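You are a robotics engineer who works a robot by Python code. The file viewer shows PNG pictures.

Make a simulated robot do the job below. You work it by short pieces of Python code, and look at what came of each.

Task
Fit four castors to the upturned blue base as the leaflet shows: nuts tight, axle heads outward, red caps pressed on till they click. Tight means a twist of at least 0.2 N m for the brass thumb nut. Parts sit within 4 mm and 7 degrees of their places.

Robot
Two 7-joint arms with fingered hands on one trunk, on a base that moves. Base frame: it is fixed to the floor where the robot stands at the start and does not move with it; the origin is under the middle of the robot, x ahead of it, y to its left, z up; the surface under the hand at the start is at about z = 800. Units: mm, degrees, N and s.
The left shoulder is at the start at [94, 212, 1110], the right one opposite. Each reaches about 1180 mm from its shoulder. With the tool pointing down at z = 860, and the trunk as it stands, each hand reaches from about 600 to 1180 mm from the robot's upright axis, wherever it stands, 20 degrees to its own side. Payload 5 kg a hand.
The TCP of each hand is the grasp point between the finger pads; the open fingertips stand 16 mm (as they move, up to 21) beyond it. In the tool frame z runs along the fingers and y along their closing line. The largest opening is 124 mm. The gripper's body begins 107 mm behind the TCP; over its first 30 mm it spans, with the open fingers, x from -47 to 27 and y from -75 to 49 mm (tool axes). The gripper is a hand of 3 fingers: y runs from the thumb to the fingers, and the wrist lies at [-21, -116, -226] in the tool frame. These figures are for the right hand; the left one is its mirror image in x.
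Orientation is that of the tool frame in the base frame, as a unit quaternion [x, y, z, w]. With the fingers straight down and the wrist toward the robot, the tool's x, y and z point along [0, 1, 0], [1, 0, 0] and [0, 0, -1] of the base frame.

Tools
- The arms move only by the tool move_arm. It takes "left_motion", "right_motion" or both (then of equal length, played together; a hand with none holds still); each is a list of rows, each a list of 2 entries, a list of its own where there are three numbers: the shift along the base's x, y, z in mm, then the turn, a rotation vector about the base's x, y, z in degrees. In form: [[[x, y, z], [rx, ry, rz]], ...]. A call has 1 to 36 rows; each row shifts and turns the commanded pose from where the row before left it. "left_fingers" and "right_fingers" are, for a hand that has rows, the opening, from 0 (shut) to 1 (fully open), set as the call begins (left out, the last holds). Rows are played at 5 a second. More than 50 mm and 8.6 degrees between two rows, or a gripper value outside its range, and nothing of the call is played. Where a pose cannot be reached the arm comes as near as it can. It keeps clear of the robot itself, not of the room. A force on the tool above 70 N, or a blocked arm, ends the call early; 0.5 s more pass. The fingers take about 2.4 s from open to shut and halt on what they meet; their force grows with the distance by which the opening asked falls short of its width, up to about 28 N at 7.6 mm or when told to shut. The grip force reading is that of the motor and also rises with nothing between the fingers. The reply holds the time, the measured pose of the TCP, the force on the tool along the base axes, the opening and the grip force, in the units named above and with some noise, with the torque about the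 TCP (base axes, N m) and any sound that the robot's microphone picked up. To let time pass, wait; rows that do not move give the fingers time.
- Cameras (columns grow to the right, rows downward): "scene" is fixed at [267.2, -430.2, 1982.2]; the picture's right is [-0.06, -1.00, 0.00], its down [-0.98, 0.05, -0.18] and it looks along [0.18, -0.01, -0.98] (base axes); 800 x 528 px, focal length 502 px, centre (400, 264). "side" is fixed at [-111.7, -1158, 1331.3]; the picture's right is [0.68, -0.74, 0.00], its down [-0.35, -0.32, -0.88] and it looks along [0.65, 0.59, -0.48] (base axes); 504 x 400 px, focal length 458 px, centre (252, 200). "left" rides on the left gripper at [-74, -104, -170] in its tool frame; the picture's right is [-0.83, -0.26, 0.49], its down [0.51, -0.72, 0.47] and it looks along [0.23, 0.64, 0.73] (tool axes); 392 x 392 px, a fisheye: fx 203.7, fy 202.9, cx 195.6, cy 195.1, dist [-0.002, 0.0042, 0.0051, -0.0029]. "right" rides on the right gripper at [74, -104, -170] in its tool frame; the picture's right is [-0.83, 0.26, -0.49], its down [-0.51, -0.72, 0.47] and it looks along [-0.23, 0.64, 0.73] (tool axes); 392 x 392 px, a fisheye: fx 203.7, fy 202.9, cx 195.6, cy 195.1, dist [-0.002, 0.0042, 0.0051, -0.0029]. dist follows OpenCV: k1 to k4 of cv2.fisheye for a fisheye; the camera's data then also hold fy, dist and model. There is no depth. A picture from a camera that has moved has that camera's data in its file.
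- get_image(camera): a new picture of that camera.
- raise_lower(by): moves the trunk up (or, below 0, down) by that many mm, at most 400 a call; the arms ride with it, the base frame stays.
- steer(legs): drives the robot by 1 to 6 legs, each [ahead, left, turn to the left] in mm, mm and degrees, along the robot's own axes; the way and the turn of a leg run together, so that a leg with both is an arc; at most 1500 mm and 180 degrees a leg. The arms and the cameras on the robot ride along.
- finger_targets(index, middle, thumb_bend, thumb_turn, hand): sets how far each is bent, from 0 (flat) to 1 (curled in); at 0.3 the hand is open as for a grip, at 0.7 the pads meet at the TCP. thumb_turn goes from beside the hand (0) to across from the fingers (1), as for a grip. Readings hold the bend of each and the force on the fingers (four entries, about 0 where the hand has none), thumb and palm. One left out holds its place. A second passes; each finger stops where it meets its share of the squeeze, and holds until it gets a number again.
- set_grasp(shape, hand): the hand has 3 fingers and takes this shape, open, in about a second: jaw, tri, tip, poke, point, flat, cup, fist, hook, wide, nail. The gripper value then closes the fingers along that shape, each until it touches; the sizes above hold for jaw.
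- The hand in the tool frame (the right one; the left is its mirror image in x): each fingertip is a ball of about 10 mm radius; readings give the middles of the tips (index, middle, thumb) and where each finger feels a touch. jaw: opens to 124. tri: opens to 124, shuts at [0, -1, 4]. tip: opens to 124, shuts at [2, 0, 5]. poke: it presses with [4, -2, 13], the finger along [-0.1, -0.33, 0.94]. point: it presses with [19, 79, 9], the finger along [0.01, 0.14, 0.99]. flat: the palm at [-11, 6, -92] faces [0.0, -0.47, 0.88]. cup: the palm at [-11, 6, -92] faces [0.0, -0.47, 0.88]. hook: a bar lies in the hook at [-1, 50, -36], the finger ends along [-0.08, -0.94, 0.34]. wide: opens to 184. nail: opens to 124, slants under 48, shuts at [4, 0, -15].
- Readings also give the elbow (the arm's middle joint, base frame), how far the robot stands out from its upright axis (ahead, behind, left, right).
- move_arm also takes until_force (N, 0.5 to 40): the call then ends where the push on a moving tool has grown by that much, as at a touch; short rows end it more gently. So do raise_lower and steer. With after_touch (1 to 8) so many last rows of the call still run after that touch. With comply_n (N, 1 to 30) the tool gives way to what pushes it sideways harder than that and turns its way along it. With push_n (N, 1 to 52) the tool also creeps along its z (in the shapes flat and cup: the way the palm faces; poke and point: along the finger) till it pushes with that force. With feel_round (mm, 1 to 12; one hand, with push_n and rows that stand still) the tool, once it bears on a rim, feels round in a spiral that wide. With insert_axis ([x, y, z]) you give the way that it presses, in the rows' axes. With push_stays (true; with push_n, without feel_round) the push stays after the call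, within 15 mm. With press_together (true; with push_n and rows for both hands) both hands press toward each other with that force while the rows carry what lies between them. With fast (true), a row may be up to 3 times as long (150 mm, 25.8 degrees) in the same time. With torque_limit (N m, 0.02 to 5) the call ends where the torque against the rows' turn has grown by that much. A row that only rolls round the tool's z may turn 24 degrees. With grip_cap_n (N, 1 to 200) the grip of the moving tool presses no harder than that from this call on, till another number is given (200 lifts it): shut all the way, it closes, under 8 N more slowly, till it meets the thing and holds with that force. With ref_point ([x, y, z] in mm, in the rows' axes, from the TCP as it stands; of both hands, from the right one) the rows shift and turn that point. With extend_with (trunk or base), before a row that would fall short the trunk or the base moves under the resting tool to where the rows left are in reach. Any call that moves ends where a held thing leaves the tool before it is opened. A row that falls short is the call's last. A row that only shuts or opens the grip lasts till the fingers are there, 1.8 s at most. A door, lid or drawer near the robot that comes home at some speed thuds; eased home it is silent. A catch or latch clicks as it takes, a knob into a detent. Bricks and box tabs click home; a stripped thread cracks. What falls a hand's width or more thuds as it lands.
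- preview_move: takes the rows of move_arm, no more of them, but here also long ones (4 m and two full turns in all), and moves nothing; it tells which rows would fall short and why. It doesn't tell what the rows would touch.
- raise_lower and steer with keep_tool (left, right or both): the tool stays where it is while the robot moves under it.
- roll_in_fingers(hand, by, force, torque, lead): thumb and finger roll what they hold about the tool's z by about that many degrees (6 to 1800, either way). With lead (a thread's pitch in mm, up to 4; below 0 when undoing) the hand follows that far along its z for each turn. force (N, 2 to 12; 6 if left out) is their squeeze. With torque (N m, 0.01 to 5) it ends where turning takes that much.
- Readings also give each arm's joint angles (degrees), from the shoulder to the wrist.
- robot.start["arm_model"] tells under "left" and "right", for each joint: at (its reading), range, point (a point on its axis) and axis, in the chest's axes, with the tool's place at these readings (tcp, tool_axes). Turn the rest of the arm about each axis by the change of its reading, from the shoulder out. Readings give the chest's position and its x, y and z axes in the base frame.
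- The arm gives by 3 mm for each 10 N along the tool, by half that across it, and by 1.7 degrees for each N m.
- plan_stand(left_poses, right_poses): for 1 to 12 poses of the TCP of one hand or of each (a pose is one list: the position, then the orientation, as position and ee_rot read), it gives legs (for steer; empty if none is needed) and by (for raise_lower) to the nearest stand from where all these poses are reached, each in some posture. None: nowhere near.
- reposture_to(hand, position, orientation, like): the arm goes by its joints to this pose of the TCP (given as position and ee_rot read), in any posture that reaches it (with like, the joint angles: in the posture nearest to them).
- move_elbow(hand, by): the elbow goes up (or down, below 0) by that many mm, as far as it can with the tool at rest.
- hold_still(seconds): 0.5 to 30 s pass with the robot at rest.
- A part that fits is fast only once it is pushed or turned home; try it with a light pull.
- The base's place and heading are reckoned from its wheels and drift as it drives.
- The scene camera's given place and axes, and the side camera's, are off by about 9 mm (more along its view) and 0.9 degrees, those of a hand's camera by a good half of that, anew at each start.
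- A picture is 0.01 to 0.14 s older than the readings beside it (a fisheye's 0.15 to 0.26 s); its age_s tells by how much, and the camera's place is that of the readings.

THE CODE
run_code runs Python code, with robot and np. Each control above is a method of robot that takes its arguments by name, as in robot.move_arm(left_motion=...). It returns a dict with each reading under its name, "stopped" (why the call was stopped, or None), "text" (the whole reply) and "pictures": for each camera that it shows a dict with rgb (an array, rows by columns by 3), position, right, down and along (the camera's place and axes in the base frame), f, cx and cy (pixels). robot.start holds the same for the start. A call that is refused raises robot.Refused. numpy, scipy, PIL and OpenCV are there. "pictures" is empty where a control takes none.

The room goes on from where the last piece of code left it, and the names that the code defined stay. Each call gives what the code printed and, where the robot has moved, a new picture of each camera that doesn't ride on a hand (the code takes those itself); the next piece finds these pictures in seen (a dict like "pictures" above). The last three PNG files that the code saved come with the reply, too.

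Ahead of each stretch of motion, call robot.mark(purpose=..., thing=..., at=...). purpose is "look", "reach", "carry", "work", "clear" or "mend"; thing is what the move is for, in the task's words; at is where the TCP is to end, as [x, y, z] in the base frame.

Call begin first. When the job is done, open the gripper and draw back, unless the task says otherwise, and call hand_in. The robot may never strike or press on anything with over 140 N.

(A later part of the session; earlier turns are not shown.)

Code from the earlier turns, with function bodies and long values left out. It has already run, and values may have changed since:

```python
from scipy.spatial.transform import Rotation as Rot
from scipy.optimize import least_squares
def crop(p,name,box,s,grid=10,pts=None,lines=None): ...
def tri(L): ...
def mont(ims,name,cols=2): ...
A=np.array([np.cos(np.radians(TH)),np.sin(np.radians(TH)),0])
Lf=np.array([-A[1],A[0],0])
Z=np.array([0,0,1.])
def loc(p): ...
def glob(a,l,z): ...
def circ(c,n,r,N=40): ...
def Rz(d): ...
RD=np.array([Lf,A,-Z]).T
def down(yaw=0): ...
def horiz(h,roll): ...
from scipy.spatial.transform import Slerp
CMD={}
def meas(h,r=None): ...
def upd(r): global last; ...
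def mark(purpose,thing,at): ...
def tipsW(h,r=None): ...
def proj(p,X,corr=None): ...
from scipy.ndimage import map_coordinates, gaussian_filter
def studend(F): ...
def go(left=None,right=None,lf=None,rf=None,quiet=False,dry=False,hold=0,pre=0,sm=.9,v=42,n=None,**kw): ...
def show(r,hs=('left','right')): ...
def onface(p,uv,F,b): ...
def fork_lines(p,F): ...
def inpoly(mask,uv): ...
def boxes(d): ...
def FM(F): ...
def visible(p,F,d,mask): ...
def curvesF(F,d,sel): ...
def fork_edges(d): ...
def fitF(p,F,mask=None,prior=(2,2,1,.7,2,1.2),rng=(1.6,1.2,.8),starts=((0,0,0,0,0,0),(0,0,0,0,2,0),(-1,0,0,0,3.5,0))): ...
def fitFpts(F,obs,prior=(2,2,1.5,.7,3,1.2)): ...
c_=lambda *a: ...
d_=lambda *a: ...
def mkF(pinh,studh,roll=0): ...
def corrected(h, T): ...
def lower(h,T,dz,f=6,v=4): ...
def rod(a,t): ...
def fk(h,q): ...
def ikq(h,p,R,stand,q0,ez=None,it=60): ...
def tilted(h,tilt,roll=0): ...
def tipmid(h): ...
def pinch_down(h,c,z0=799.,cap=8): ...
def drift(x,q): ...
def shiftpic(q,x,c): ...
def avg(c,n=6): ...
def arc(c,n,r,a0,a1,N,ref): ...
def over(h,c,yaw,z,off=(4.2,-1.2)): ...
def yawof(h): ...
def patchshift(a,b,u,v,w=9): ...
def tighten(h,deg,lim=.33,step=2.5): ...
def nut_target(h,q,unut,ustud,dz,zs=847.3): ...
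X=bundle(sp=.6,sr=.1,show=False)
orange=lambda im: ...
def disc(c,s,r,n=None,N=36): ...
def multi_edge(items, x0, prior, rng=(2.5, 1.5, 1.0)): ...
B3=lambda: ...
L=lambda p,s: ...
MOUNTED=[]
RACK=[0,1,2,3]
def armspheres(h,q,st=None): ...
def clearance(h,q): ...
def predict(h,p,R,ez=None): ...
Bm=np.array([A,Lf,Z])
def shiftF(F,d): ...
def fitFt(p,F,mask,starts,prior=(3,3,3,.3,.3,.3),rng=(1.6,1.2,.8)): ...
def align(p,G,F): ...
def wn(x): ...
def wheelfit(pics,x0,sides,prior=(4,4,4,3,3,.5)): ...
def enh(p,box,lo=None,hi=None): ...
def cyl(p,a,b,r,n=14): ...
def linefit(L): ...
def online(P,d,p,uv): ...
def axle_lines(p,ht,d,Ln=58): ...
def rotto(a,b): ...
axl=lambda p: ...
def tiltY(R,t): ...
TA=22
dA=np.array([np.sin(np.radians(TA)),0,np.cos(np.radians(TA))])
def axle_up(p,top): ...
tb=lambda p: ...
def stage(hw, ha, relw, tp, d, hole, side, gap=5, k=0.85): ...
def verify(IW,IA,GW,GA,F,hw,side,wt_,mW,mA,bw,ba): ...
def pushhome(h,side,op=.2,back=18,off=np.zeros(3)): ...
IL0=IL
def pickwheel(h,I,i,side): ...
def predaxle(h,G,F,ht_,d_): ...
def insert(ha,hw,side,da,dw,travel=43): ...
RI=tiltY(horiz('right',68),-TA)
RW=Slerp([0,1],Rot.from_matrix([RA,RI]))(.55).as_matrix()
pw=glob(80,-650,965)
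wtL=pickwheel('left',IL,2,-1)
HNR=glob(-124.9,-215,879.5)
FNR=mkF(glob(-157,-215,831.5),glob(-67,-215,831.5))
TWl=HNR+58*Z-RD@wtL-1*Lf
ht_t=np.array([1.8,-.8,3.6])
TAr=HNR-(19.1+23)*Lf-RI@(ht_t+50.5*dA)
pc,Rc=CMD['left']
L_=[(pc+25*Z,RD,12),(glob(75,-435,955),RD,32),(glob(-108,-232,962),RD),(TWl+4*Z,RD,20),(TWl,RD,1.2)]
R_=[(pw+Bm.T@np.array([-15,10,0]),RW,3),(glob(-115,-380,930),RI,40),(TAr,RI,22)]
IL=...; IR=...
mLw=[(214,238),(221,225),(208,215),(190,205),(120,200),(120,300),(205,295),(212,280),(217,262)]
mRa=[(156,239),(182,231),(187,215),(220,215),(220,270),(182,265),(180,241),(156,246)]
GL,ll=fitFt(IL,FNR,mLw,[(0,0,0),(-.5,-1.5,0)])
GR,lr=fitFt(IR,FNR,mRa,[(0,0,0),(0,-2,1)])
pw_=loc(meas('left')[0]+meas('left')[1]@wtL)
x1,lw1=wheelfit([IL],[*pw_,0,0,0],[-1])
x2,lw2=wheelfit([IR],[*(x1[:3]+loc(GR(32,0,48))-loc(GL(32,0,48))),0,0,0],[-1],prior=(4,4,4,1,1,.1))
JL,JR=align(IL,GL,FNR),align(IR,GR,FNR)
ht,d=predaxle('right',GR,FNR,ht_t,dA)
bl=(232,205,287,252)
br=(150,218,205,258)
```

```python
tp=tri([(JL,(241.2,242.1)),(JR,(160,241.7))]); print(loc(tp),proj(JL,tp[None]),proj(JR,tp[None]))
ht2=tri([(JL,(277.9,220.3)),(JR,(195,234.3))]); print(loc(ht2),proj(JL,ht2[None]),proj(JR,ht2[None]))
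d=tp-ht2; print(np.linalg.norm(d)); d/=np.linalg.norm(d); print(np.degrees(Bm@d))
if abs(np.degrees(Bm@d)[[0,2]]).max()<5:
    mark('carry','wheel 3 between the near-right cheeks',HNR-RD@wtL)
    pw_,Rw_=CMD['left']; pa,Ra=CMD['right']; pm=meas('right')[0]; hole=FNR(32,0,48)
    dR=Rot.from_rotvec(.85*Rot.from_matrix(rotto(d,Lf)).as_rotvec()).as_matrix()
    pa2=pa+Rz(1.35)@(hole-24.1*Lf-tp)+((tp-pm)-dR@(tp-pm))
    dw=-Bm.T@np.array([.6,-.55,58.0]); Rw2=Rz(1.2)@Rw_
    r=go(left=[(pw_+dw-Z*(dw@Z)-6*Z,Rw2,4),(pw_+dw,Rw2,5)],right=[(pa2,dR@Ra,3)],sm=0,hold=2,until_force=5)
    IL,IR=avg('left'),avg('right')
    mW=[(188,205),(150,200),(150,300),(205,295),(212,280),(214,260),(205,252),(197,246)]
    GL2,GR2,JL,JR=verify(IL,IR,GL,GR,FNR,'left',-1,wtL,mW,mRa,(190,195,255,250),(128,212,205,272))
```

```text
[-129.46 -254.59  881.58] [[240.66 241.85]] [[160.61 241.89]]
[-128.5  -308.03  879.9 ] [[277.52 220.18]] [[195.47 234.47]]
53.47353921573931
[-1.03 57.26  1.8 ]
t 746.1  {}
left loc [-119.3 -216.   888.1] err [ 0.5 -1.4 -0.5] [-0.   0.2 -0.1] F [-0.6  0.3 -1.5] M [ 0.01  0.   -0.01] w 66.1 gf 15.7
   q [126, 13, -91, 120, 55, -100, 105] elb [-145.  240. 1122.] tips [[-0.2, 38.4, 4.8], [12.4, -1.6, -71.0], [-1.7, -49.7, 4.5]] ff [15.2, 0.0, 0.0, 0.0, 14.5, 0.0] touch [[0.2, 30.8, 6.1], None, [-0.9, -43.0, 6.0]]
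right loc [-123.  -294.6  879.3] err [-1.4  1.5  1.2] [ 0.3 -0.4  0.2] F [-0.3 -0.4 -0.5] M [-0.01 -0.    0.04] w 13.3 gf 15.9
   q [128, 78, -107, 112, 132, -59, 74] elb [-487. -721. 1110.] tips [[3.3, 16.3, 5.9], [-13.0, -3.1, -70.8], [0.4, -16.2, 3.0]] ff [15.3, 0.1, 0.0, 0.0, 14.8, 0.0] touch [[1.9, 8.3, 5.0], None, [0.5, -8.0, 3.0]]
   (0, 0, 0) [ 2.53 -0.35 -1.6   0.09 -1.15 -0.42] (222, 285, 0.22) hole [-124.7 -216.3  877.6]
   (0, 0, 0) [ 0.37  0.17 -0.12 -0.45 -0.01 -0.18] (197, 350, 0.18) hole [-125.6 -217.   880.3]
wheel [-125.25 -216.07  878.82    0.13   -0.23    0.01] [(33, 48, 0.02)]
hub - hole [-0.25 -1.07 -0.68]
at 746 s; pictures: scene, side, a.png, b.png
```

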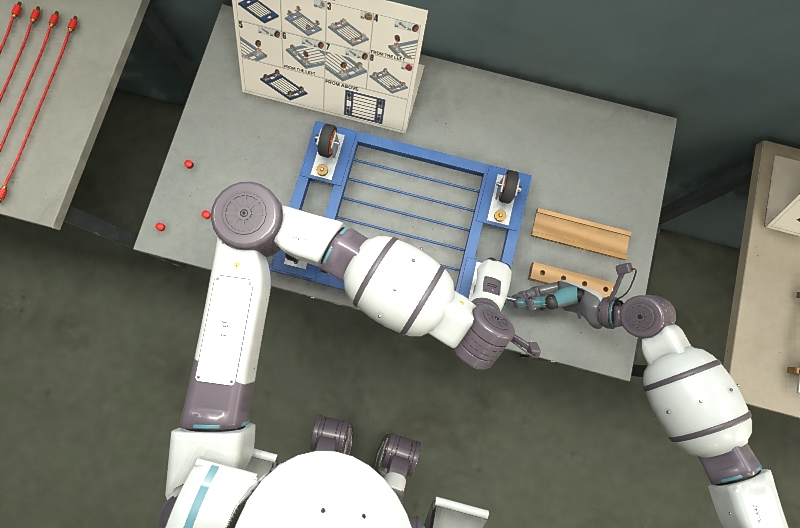

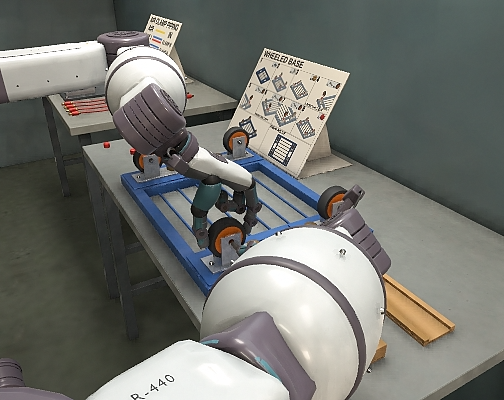

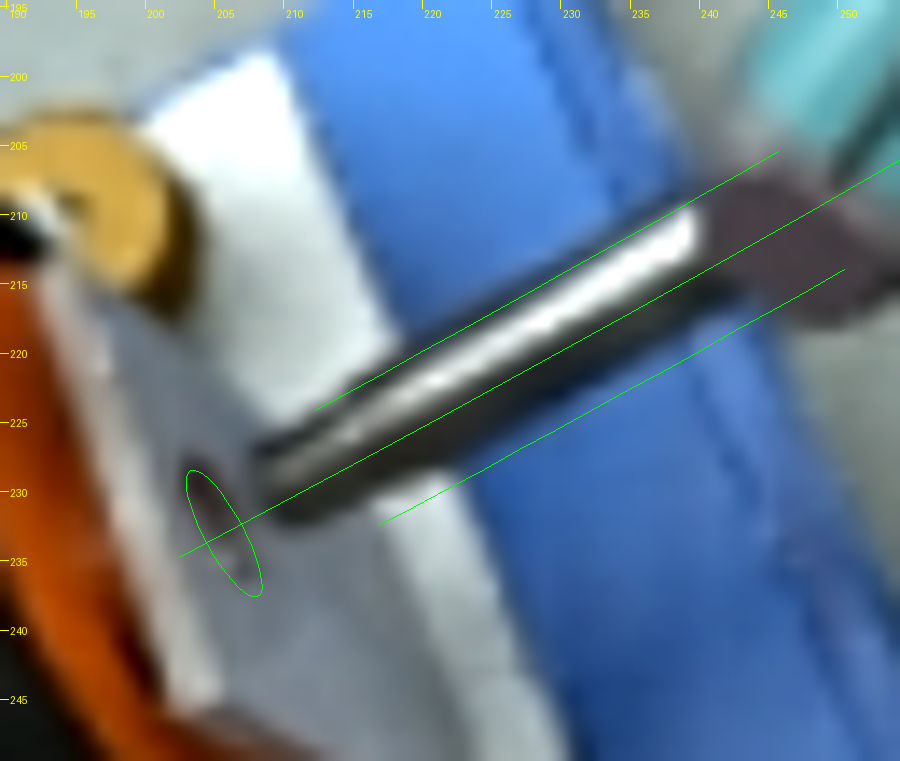

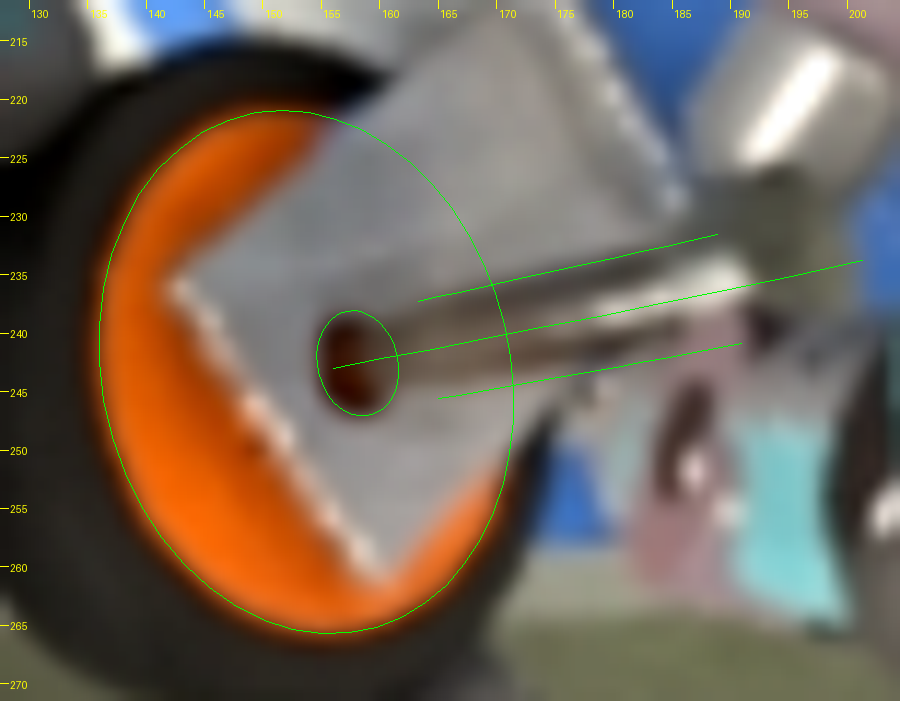

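```python
mark('work','axle through near-right fork and wheel',meas('right')[0]+43*Lf)
pc,Rc=CMD['right']; p0=meas('right')[0]; pw_,Rw_=CMD['left']
r=go(right=[(pc+Bm.T@np.array([-.6,2,-.3]),Rc,2),(pc+Bm.T@np.array([-1.5,43.5,-.3]),Rc,4)],left=[(pw_+.4*Z,Rw_,1),(pw_+.4*Z+.01*A,Rw_,.001)],sm=0,hold=1,until_force=7)
print('moved',Bm@(meas('right')[0]-p0))
IL,IR=avg('left'),avg('right')
mont([crop(IL,None,(160,185,260,285),8),crop(IR,None,(130,185,230,285),8)],'a.png')
```

```text
t 749.1  {}
left loc [-119.3 -216.2  888.4] err [ 0.6 -1.6 -0.6] [-0.   0.2 -0.1] F [ 0.3  0.3 -0.9] M [-0.02 -0.01 -0.01] w 66.1 gf 16.2
   q [126, 13, -91, 120, 55, -100, 105] elb [-145.  240. 1122.] tips [[-0.2, 38.4, 4.8], [12.4, -1.6, -71.0], [-1.7, -49.7, 4.5]] ff [15.4, 0.0, 0.0, 0.1, 14.6, 0.0] touch [[0.6, 31.2, 6.7], None, [-1.0, -42.9, 5.8]]
right loc [-123.2 -251.9  879.2] err [-0.   0.7  1.4] [ 0.3 -0.4  0.3] F [ 0.4 -2.5  1.5] M [-0.02  0.02  0.01] w 13.9 gf 16.4
   q [127, 76, -106, 115, 130, -55, 79] elb [-468. -715. 1110.] tips [[2.4, 14.4, 5.2], [-13.0, -3.1, -70.8], [0.1, -17.0, 3.2]] ff [16.8, 0.1, 0.0, 0.0, 15.7, 0.0] touch [[2.6, 10.1, 6.2], None, [0.0, -8.6, 2.9]]
moved [-0.17 42.73 -0.1 ]
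at 749 s; pictures: scene, side, a.png
```

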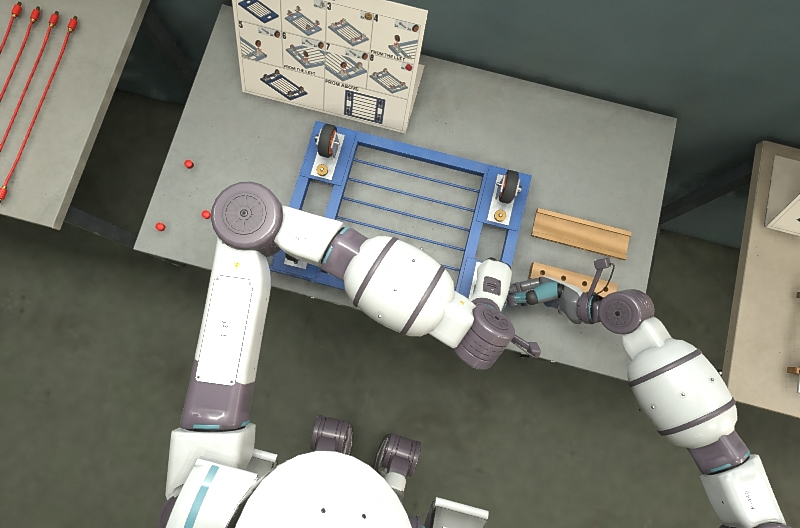

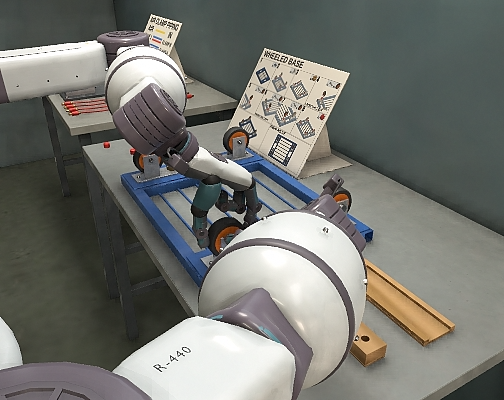

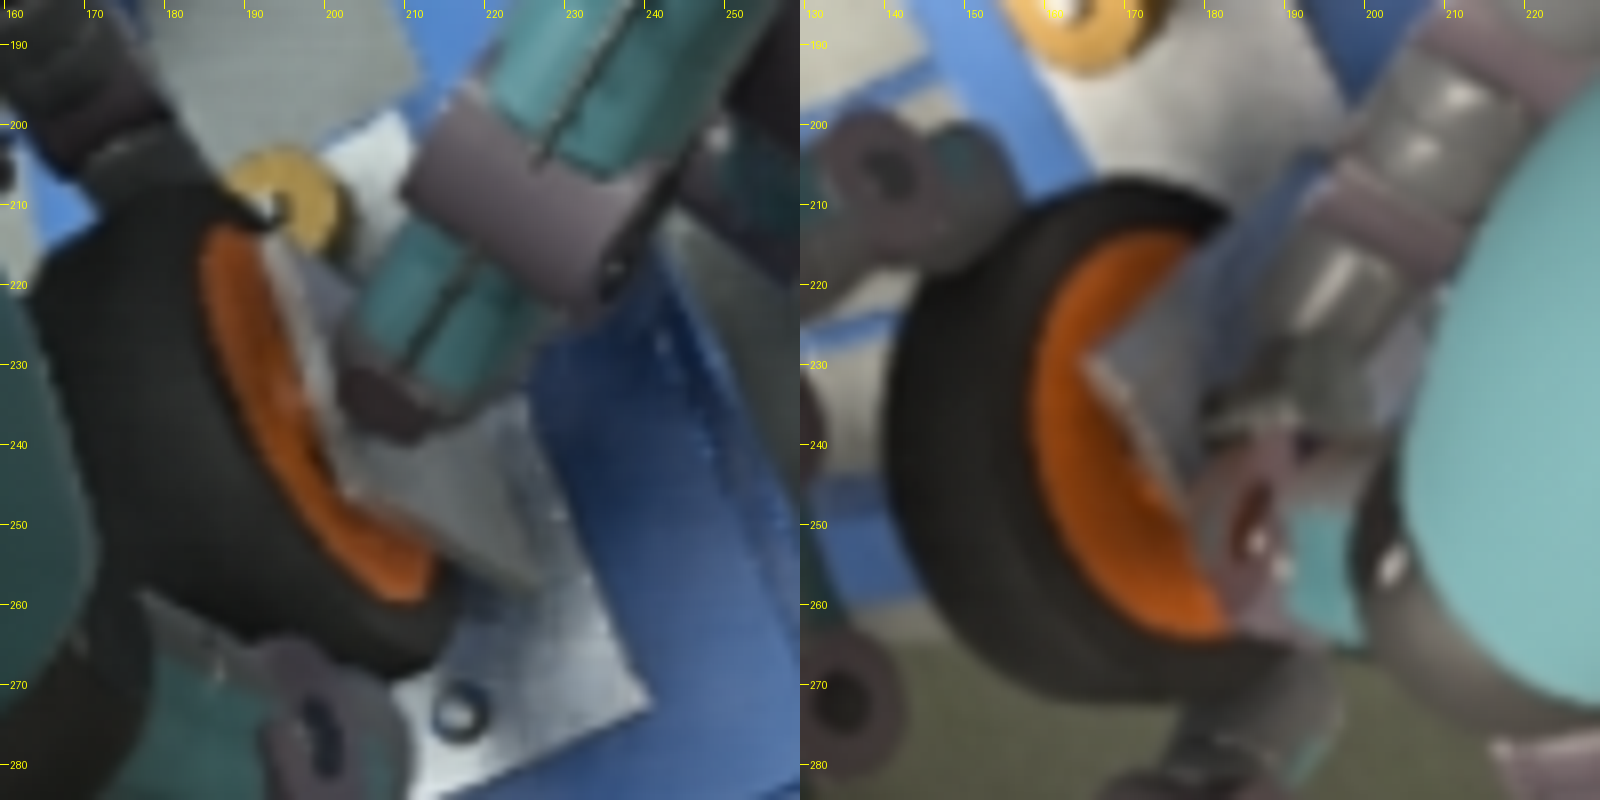

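```python
mark('work','push near-right axle head home',meas('right')[0]-3*Lf)
r=pushhome('right',-1)
IL,IR=avg('left'),avg('right')
mont([crop(IL,None,(160,185,260,285),8),crop(IR,None,(130,185,230,285),8)],'a.png')
SS=avg('scene'); SD=avg('side')
crop(SS,'b.png',(270,110,550,330),5)
```

```text
t 753.1  {}
right loc [-123.9 -269.1  879.3] err [-0.8  1.5  1.5] [ 0.4 -0.4  0.3] F [-0.   0.1  0.2] M [ 0.01 -0.01 -0.01] w 0.2 gf 16.0
   q [129, 77, -108, 114, 132, -57, 77] elb [-476. -717. 1114.] tips [[3.9, 2.5, 3.2], [-12.3, -5.4, -61.3], [0.1, -10.9, 4.1]]
t 755.4 STOP stopped in row 8 (right hand): the force on the tool changed by as much as was asked; the commanded pose now lies on the row's line, as far along as t {}
left loc [-120.5 -215.1  887.8] err [-0.6 -0.6 -1.2] [-0.   0.2 -0.1] F [ 0.2 -0.6 -1.5] M [ 0.01  0.03 -0.04] w 66.1 gf 15.6
   q [126, 13, -91, 120, 55, -100, 105] elb [-144.  238. 1124.] tips [[-0.2, 38.4, 4.8], [12.4, -1.6, -71.0], [-0.1, -49.7, 3.7]] ff [14.9, 0.0, 0.1, 0.0, 14.4, 0.0] touch [[0.3, 31.3, 5.6], None, [0.1, -42.2, 5.8]]
right loc [-123.9 -256.8  879.3] err [0. 0. 0.] [0. 0. 0.] F [-0.5 -3.1 -0.3] M [ 0.02 -0.02  0.  ] w 0.2 gf 16.0
   q [128, 76, -107, 115, 131, -56, 78] elb [-470. -717. 1113.] tips [[4.2, 4.2, 4.8], [-12.7, -3.5, -61.9], [-1.2, -10.0, 3.8]]
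moved [ 0.01 12.3   0.  ]
at 755 s; pictures: scene, side, a.png, b.png
```

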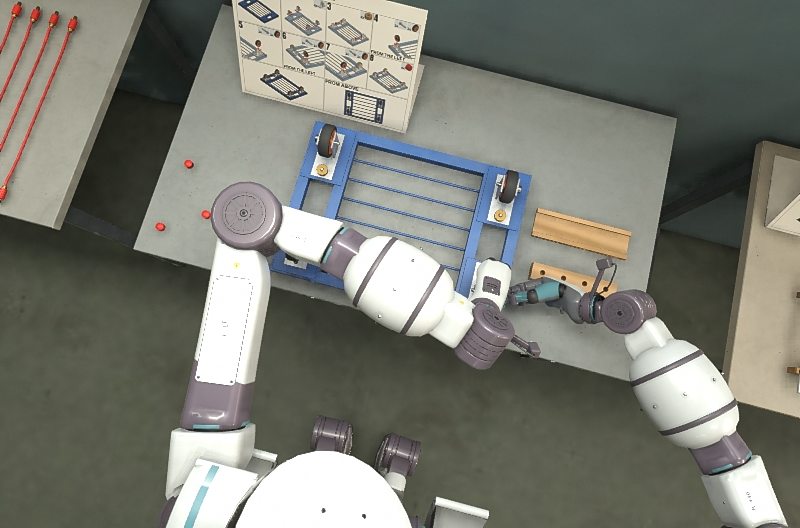

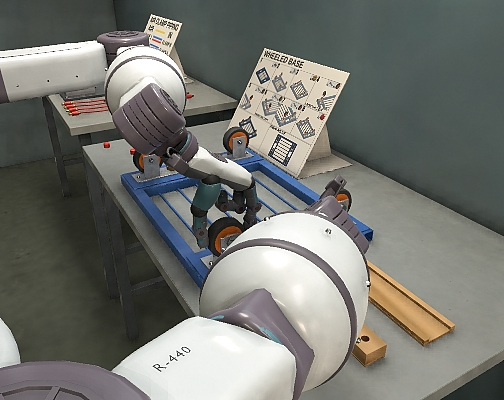

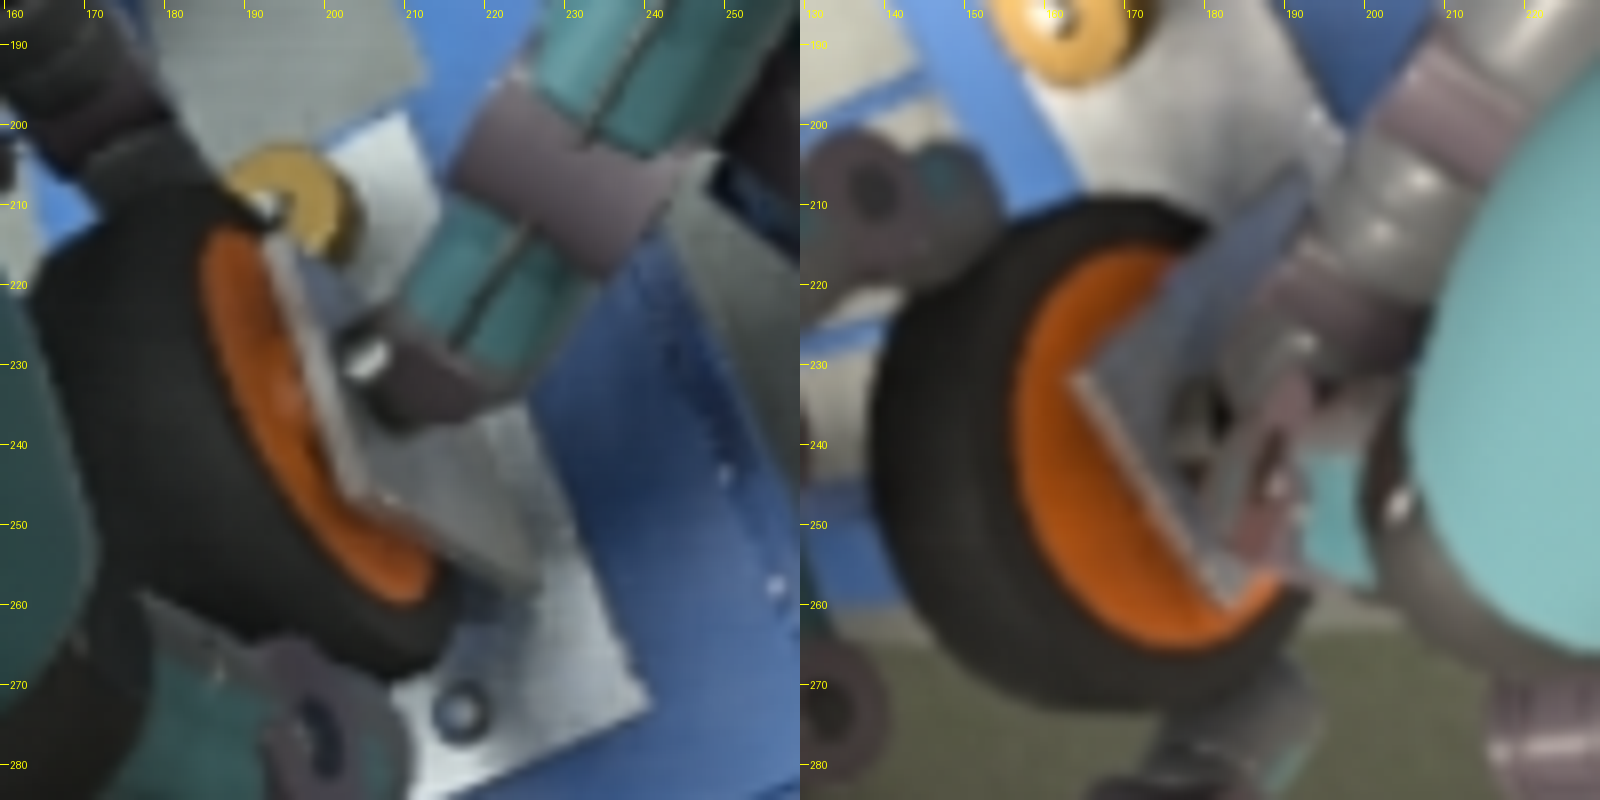

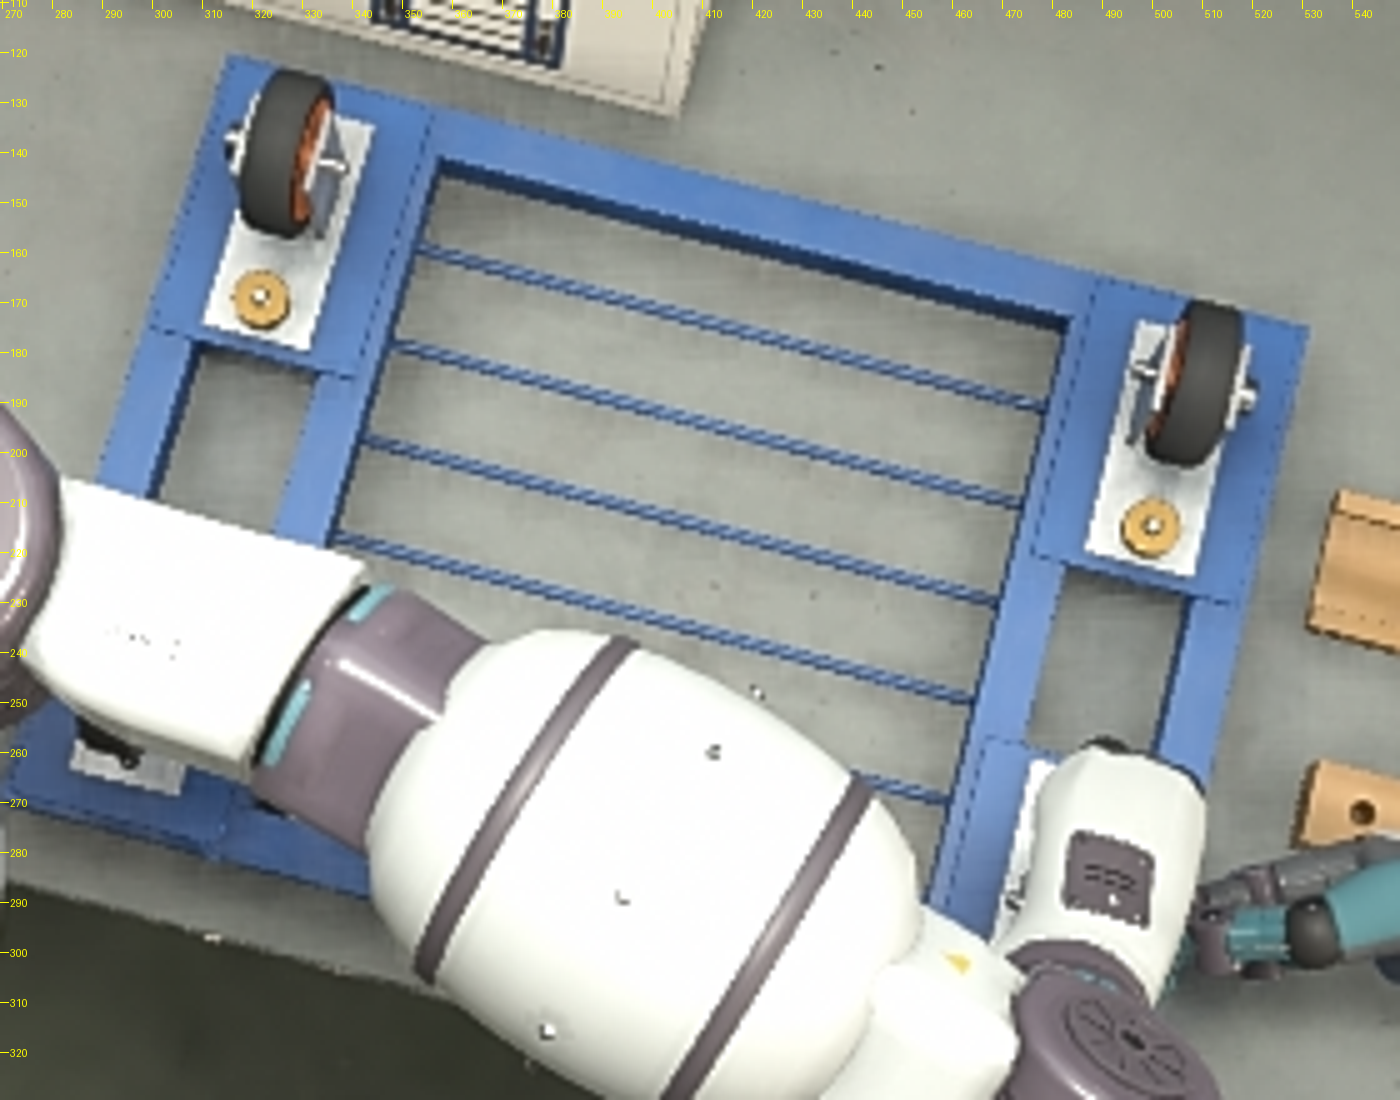

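```python
MOUNTED.append('NR')
for k in 'ABCD': print(k,loc(X['cap'+k]))
for k,h,s,yws in(('A','left',1,(0,30,60,90)),('C','left',1,(60,90,110)),('D','right',-1,(30,60,90)),('B','right',-1,(60,90,110))):
    for yw in yws:
        p=X['cap'+k].copy(); p[2]=815
        print(k,h,yw,predict(h,p,tiltY(down(yw),s*TA),1100))
for nm,h,s,p in(('NR','left',1,(-125,-180)),('FR','left',1,(125,-180)),('NL','right',-1,(-125,180)),('FL','right',-1,(125,180))):
    for roll in(45,65):
        print(nm,roll,predict(h,glob(*p,879.5),tiltY(horiz(h,roll),s*TA),1100))
```

```text
A [  8.3  537.84 806.88]
B [-100.98  457.46  806.83]
C [-157.25  552.31  806.91]
D [-83.7  309.77 806.87]
A left 0 (0, [118.0, 82.0, -93.0, 107.0, 48.0, -59.0, 32.0], [-515.0, 632.0, 1101.0], [(165, 'table', 9), (168, 'table', 7), (171, 'table', 6)])
A left 30 (0, [121.0, 74.0, -95.0, 104.0, 44.0, -82.0, 60.0], [-454.0, 614.0, 1100.0], [(164, 'NL', 9), (165, 'table', 9), (166, 'table', 6)])
A left 60 (0, [126.0, 66.0, -102.0, 95.0, 52.0, -99.0, 82.0], [-390.0, 586.0, 1113.0], [(163, 'FL', 9), (165, 'table', 9), (168, 'NL', 9)])
A left 90 (0, [135.0, 57.0, -115.0, 82.0, 70.0, -106.0, 105.0], [-335.0, 550.0, 1148.0], [(161, 'FL', 9), (165, 'table', 9), (182, 'table', 7)])
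C left 60 (0, [122.0, 85.0, -98.0, 119.0, 48.0, -103.0, 86.0], [-538.0, 636.0, 1106.0], [(159, 'NL', 9), (165, 'table', 9), (175, 'table', 7)])
C left 90 (0, [133.0, 78.0, -109.0, 108.0, 64.0, -114.0, 110.0], [-484.0, 624.0, 1121.0], [(165, 'table', 9), (173, 'NL', 9), (174, 'table', 7)])
C left 110 (4, [141.0, 74.0, -119.0, 101.0, 78.0, -115.0, 126.0], [-459.0, 615.0, 1142.0], [(165, 'table', 9), (180, 'table', 7), (183, 'table', 6)])
D right 30 (0, [122.0, -12.0, -98.0, 90.0, 46.0, -90.0, 68.0], [-156.0, -127.0, 1090.0], [(68, 'NL', 7), (73, 'NL', 6), (84, 'NL', 8)])
D right 60 (0, [123.0, -4.0, -98.0, 98.0, 45.0, -70.0, 45.0], [-142.0, -193.0, 1095.0], [(68, 'NL', 9), (80, 'NL', 8), (85, 'NL', 7)])
D right 90 (0, [124.0, 2.0, -99.0, 98.0, 58.0, -48.0, 12.0], [-137.0, -244.0, 1100.0], [(63, 'NL', 9), (90, 'NL', 8), (111, 'NR', 2)])
B right 60 (0, [121.0, -22.0, -97.0, 76.0, 47.0, -68.0, 41.0], [-186.0, -50.0, 1083.0], [(64, 'NL', 6), (68, 'NL', 7), (75, 'NL', 5)])
B right 90 (0, [122.0, -15.0, -97.0, 79.0, 61.0, -49.0, 9.0], [-166.0, -98.0, 1086.0], [(60, 'NL', 6), (61, 'NL', 7), (80, 'NL', 8)])
B right 110 (0, [122.0, -14.0, -97.0, 76.0, 83.0, -41.0, -25.0], [-161.0, -111.0, 1087.0], [(62, 'NL', 7), (64, 'NL', 6), (77, 'NL', 8)])
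NR 45 (0, [124.0, 43.0, -104.0, 126.0, 65.0, -30.0, 142.0], [-243.0, 462.0, 1100.0], [(52, 'NL', 7), (53, 'NL', 6), (70, 'NL', 5)])
NR 65 (0, [124.0, 41.0, -102.0, 119.0, 100.0, -33.0, 125.0], [-236.0, 454.0, 1100.0], [(52, 'NL', 6), (54, 'NL', 7), (68, 'NL', 5)])
FR 45 (0, [123.0, 30.0, -101.0, 85.0, 117.0, -32.0, 86.0], [-186.0, 372.0, 1097.0], [(65, 'NL', 6), (69, 'NL', 5), (81, 'FL', 7)])
FR 65 (0, [123.0, 26.0, -100.0, 76.0, 133.0, -48.0, 86.0], [-174.0, 344.0, 1094.0], [(70, 'FL', 7), (73, 'FL', 6), (80, 'NL', 5)])
NL 45 (0, [120.0, 31.0, -99.0, 121.0, 57.0, -35.0, 152.0], [-189.0, -474.0, 1073.0], [(39, 'NR', 6), (42, 'NR', 7), (52, 'NR', 5)])
NL 65 (0, [124.0, 30.0, -102.0, 115.0, 92.0, -32.0, 138.0], [-183.0, -466.0, 1100.0], [(52, 'NR', 6), (53, 'NR', 7), (67, 'NR', 5)])
FL 45 (0, [124.0, 21.0, -102.0, 81.0, 113.0, -30.0, 94.0], [-156.0, -394.0, 1101.0], [(72, 'NR', 6), (75, 'FR', 7), (75, 'NR', 5)])
FL 65 (0, [124.0, 17.0, -102.0, 71.0, 133.0, -45.0, 90.0], [-149.0, -366.0, 1099.0], [(67, 'FR', 7), (69, 'FR', 6), (88, 'NR', 5)])
at 755 s; pictures: none, as the robot has not moved
```

```python
mark('clear','near-right wheel',glob(-120,-215,950))
r=upd(robot.finger_targets(index=.43,thumb_bend=.39,hand='left')); show(r,('left',))
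pl,Rl=CMD['left']
r=go(left=[(pl+62*Z,Rl,20)],sm=0,quiet=True)
def capT(k,R,h,zb=811.5,xy=None):
    c=X['cap'+k].copy() if xy is None else xy.copy(); c[2]=zb
    return c-R@np.array([.85 if h=='right' else -.85,-1,4])
def cap_lines(p,c): 
    b=c.copy(); b[2]=800; return [proj(p,circ(b,Z,10)),proj(p,circ(b+14*Z,Z,10))]
RC=tiltY(down(68),TA); TC=capT('C',RC,'left'); print(loc(TC))
mark('reach','red cap',TC)
L_=[(glob(-115,-150,975),Rl),(glob(-120,300,975),Slerp([0,1],Rot.from_matrix([Rl,RC]))(.75).as_matrix()),(TC+85*Z-15*Lf,RC),(TC+35*Z,RC,20)]
if go(left=L_,dry=True):
    r=go(left=L_,lf=.29,hold=2)
    IL=avg('left'); crop(IL,'a.png',(165,200,245,280),11,lines=cap_lines(IL,X['capC']))
```

```text
t 756.8  {}
left loc [-120.6 -215.3  888.2] err [-0.8 -0.7 -0.8] [-0.   0.2 -0.1] F [ 0.1  0.1 -0.2] M [-0.01 -0.03  0.  ] w 95.4 gf 0.0
   q [126, 13, -91, 120, 55, -100, 105] elb [-144.  238. 1124.] tips [[-8.2, 51.4, 5.1], [12.4, -1.6, -71.0], [2.4, -59.5, 2.9]]
[-156.22  552.97  815.53]
23 rows; ['every row is in reach']
t 763.5  {}
left loc [-157.6  552.3  850.6] err [-1.3 -0.7  0.1] [-0.3  0.1  0.1] F [0.1 0.4 0.1] M [ 0.02  0.04 -0.03] w 34.8 gf 0.0
   q [142, 82, -115, 116, 55, -108, 91] elb [-521.  633. 1129.] tips [[-0.9, 28.7, 5.2], [13.0, -4.3, -56.4], [0.0, -28.6, 4.3]]
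at 764 s; pictures: scene, side, a.png
```

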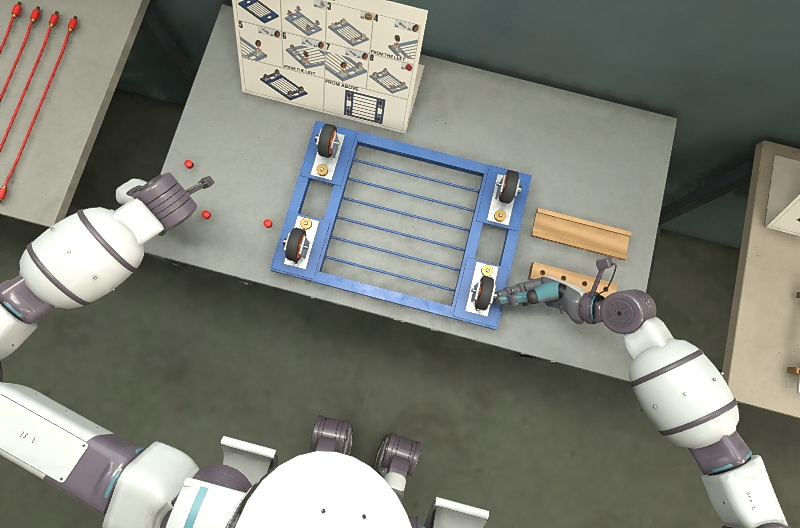

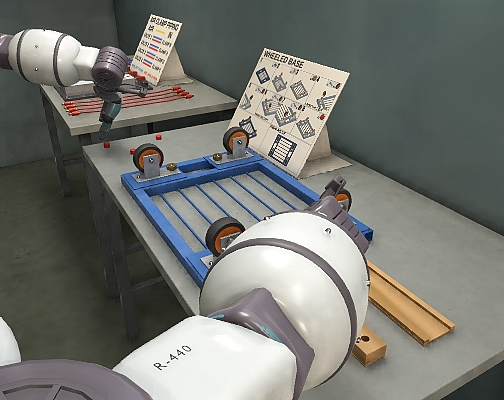

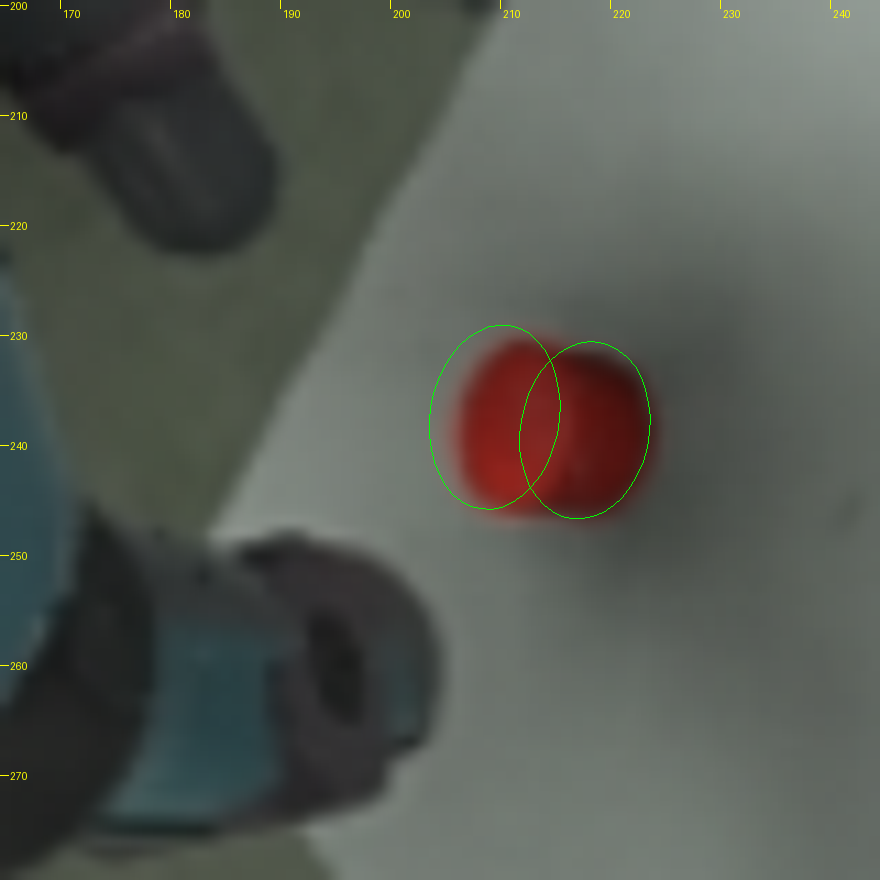

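```python
from scipy.spatial import ConvexHull
red=lambda im:im[...,0]-.5*(im[...,1]+im[...,2])
def outline(p,uv,R=16,lev=.5,N=48,chan=None):
    im=(chan or (lambda im:red(im)/(im.sum(-1)/3+25)))(p['rgb'].astype(float)); out=[]
    for t in np.linspace(0,2*np.pi,N,endpoint=False):
        s=np.arange(0,R,.1); pr=map_coordinates(im,[uv[1]+s*np.sin(t),uv[0]+s*np.cos(t)],order=1)
        j=np.argmax(pr<.3*pr[:30].mean()); inn=pr[max(j-35,0):max(j-20,1)].mean(); o=pr[j+15:j+30].mean() if j+20<len(pr) else 0
        j=np.argmax(pr<o+lev*(inn-o)); out.append([uv[0]+s[j]*np.cos(t),uv[1]+s[j]*np.sin(t)])
    return np.array(out)
def hulld(P,pts):
    e=ConvexHull(P).equations; return (pts@e[:,:2].T+e[:,2]).max(1)
def capP(p,b,ax,r,h,ch=0): return proj(p,np.concatenate([circ(b,ax,r,40),circ(b+(h-ch)*ax,ax,r,40),circ(b+h*ax,ax,r-ch,40)]))
def fitcap(p,pts,c0,z0=800,prior=(5,5,1,3)):
    x0=np.array([*loc(c0)[:2],9.5,12.]); f=lambda x:np.r_[hulld(capP(p,glob(x[0],x[1],z0),Z,x[2],x[3]),pts)/.25,(x-x0)/np.array(prior)]
    s=least_squares(f,x0,loss='soft_l1'); print('cap',s.x.round(2),np.abs(s.fun[:-4]).mean()*.25); return s.x
pts=outline(IL,(215,238.5)); x=fitcap(IL,pts,X['capC'])
P=capP(IL,glob(x[0],x[1],800),Z,x[2],x[3]); 
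pts2=outline(IL0,(174.5,179)); 
crop(enh(IL,(195,222,235,255),10,140),'a.png',(195,222,235,255),24,pts=pts,lines=[P[:40],P[40:80]])
crop(enh(IL0,(158,162,192,196),10,220),'b.png',(158,162,192,196),24,pts=pts2)
SD=avg('side'); c2=proj(SD,X['capB'][None])[0].astype(int); crop(SD,'c.png',(c2[0]-35,c2[1]-25,c2[0]+35,c2[1]+15),14,lines=sum([cap_lines(SD,X['cap'+k]) for k in 'ABC'],[]))
```

```text
cap [-157.34  551.02    8.92   11.53] 0.15454063525572156
at 764 s; pictures: a.png, b.png, c.png
```

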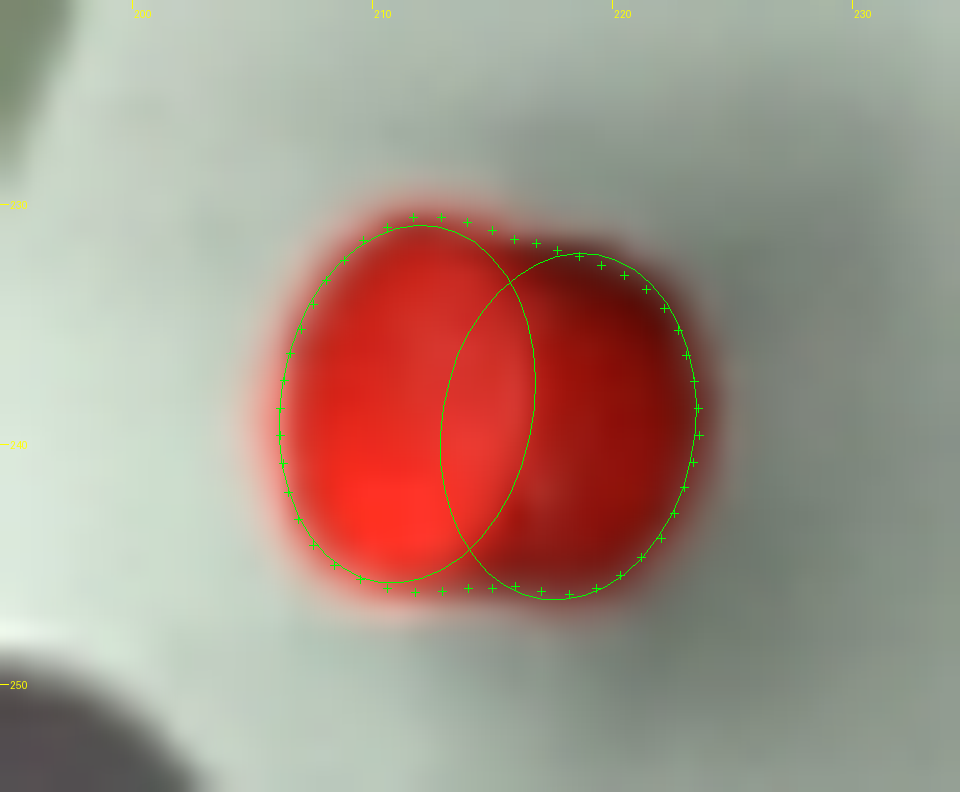

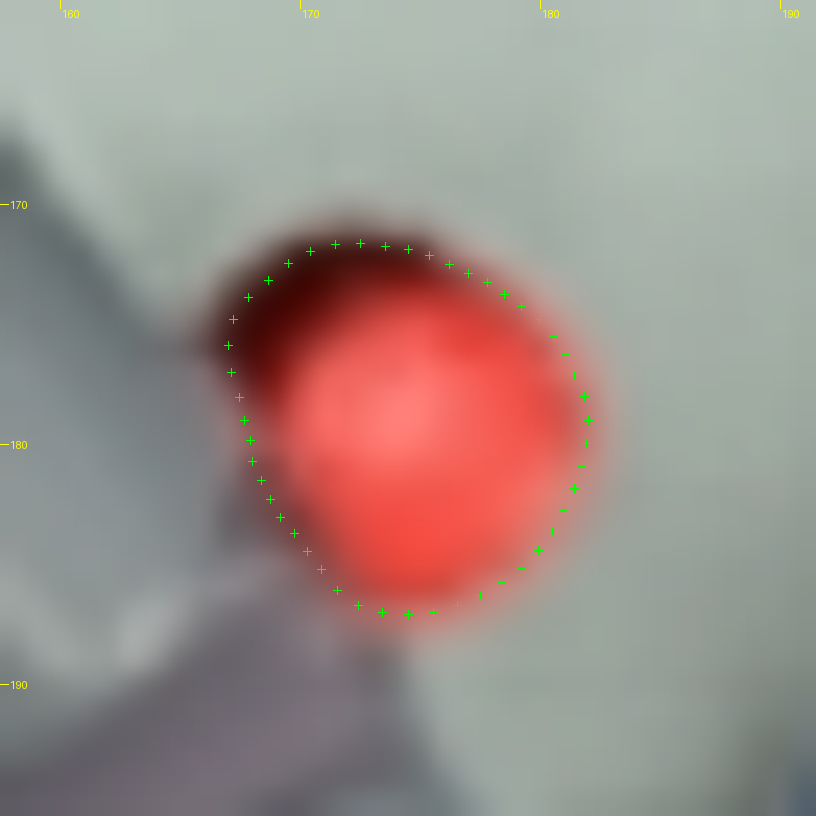

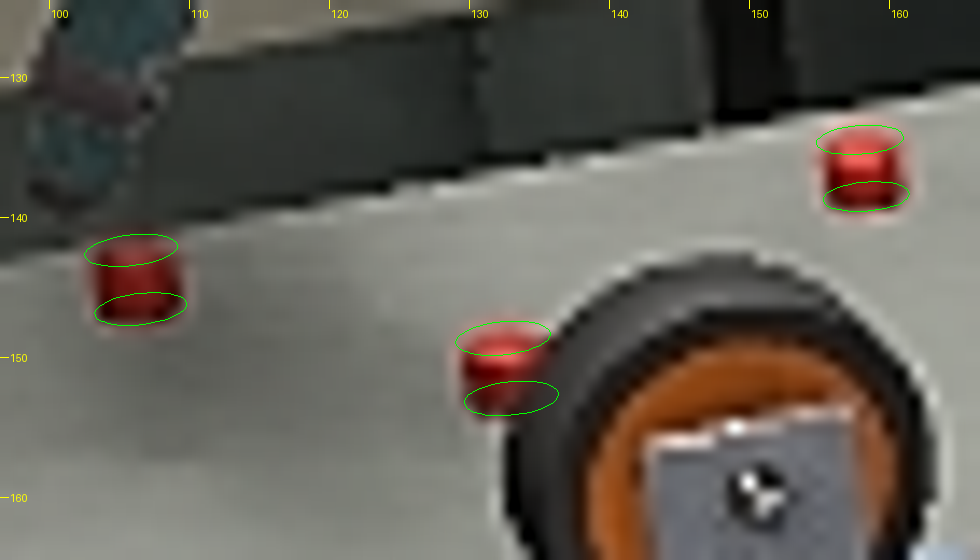

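```python
def todown(h,k,R,xy):
    T=capT(k,R,h,811,xy); e=meas(h)[0]-CMD[h][0]; cp=T-.6*e
    go(**{h:[(cp+7*Z,R,10)],h[0]+'f':.23},sm=0,quiet=True)
    r=go(**{h:[(cp-5*Z,R,2)]},sm=0,until_force=2.5); return r
capxy=glob(-157.3,551.5,800)
r=todown('left','C',RC,capxy)
IL=avg('left'); crop(IL,'a.png',(160,200,230,275),12,lines=[proj(IL,circ(capxy+z*Z,Z,9)) for z in(0,11.6)])
```

```text
t 765.9 STOP stopped in row 4 (left hand): the force on the tool changed by as much as was asked; the commanded pose now lies on the row's line, as far along as th {}
left loc [-157.3  552.1  817.8] err [0. 0. 0.] [0. 0. 0.] F [0.5 1.3 0. ] M [ 0.04 -0.02  0.  ] w 28.3 gf 0.1
   q [139, 82, -115, 116, 54, -105, 93] elb [-520.  633. 1126.] tips [[-1.5, 23.8, 5.4], [12.4, -4.1, -55.6], [0.5, -24.8, 4.0]] ff [0.4, 0.0, 0.1, 0.1, 0.1, 0.1] touch [[-6.1, 26.7, 17.6], None, None]
at 766 s; pictures: scene, side, a.png
```

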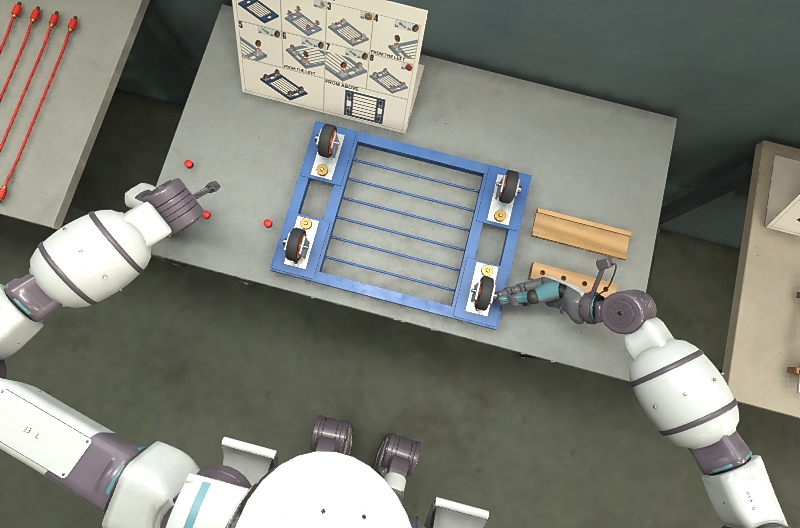

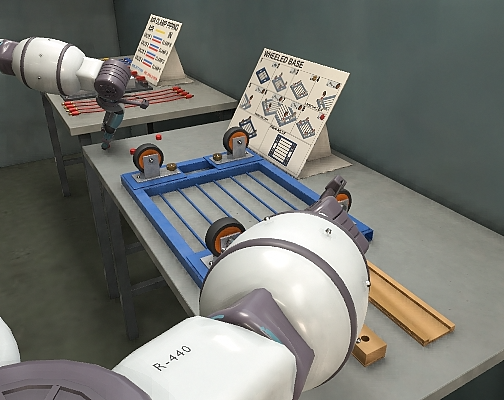

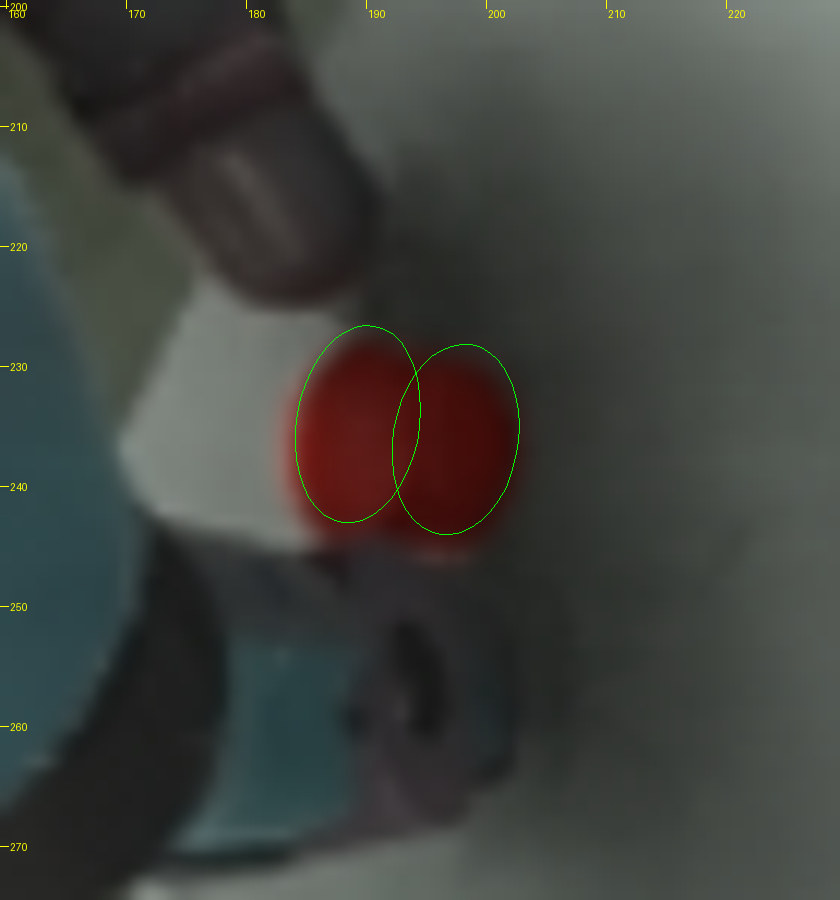

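```python
pc,Rc=CMD['left']
r=go(left=[(pc-1.0*Z,Rc,1)],lf=0,hold=4,sm=0,grip_cap_n=16)
IL=avg('left'); crop(IL,'a.png',(160,200,230,275),12,lines=[proj(IL,circ(capxy+z*Z,Z,9)) for z in(0,11.6)])
p,R=meas('left'); print([loc(p+R@np.array(t)).round(1) for t in r.get('left_touch',[]) if t], [loc(t).round(1) for t in tipsW('left')])
```

```text
t 767.5  {}
left loc [-157.   551.9  818.1] err [ 0.3 -0.1  1.3] [0. 0. 0.] F [0.2 0.9 3.7] M [ 0.03 -0.01 -0.02] w 12.5 gf 15.7
   q [139, 82, -115, 116, 54, -105, 94] elb [-514.  633. 1124.] tips [[-1.8, 17.5, 4.1], [13.5, -3.8, -62.8], [1.1, -16.3, 2.1]] ff [15.8, 0.0, 0.0, 0.1, 14.3, 0.0] touch [[-2.2, 11.0, 6.0], None, [-1.5, -9.2, 6.2]]
[array([-153.1,  562.2,  811.7]), array([-161.3,  543.7,  811.8])] [array([-150.4,  568.1,  813.5]), array([-148.2,  544.6,  881.4]), array([-164.8,  537.5,  816.6])]
at 767 s; pictures: scene, side, a.png
```

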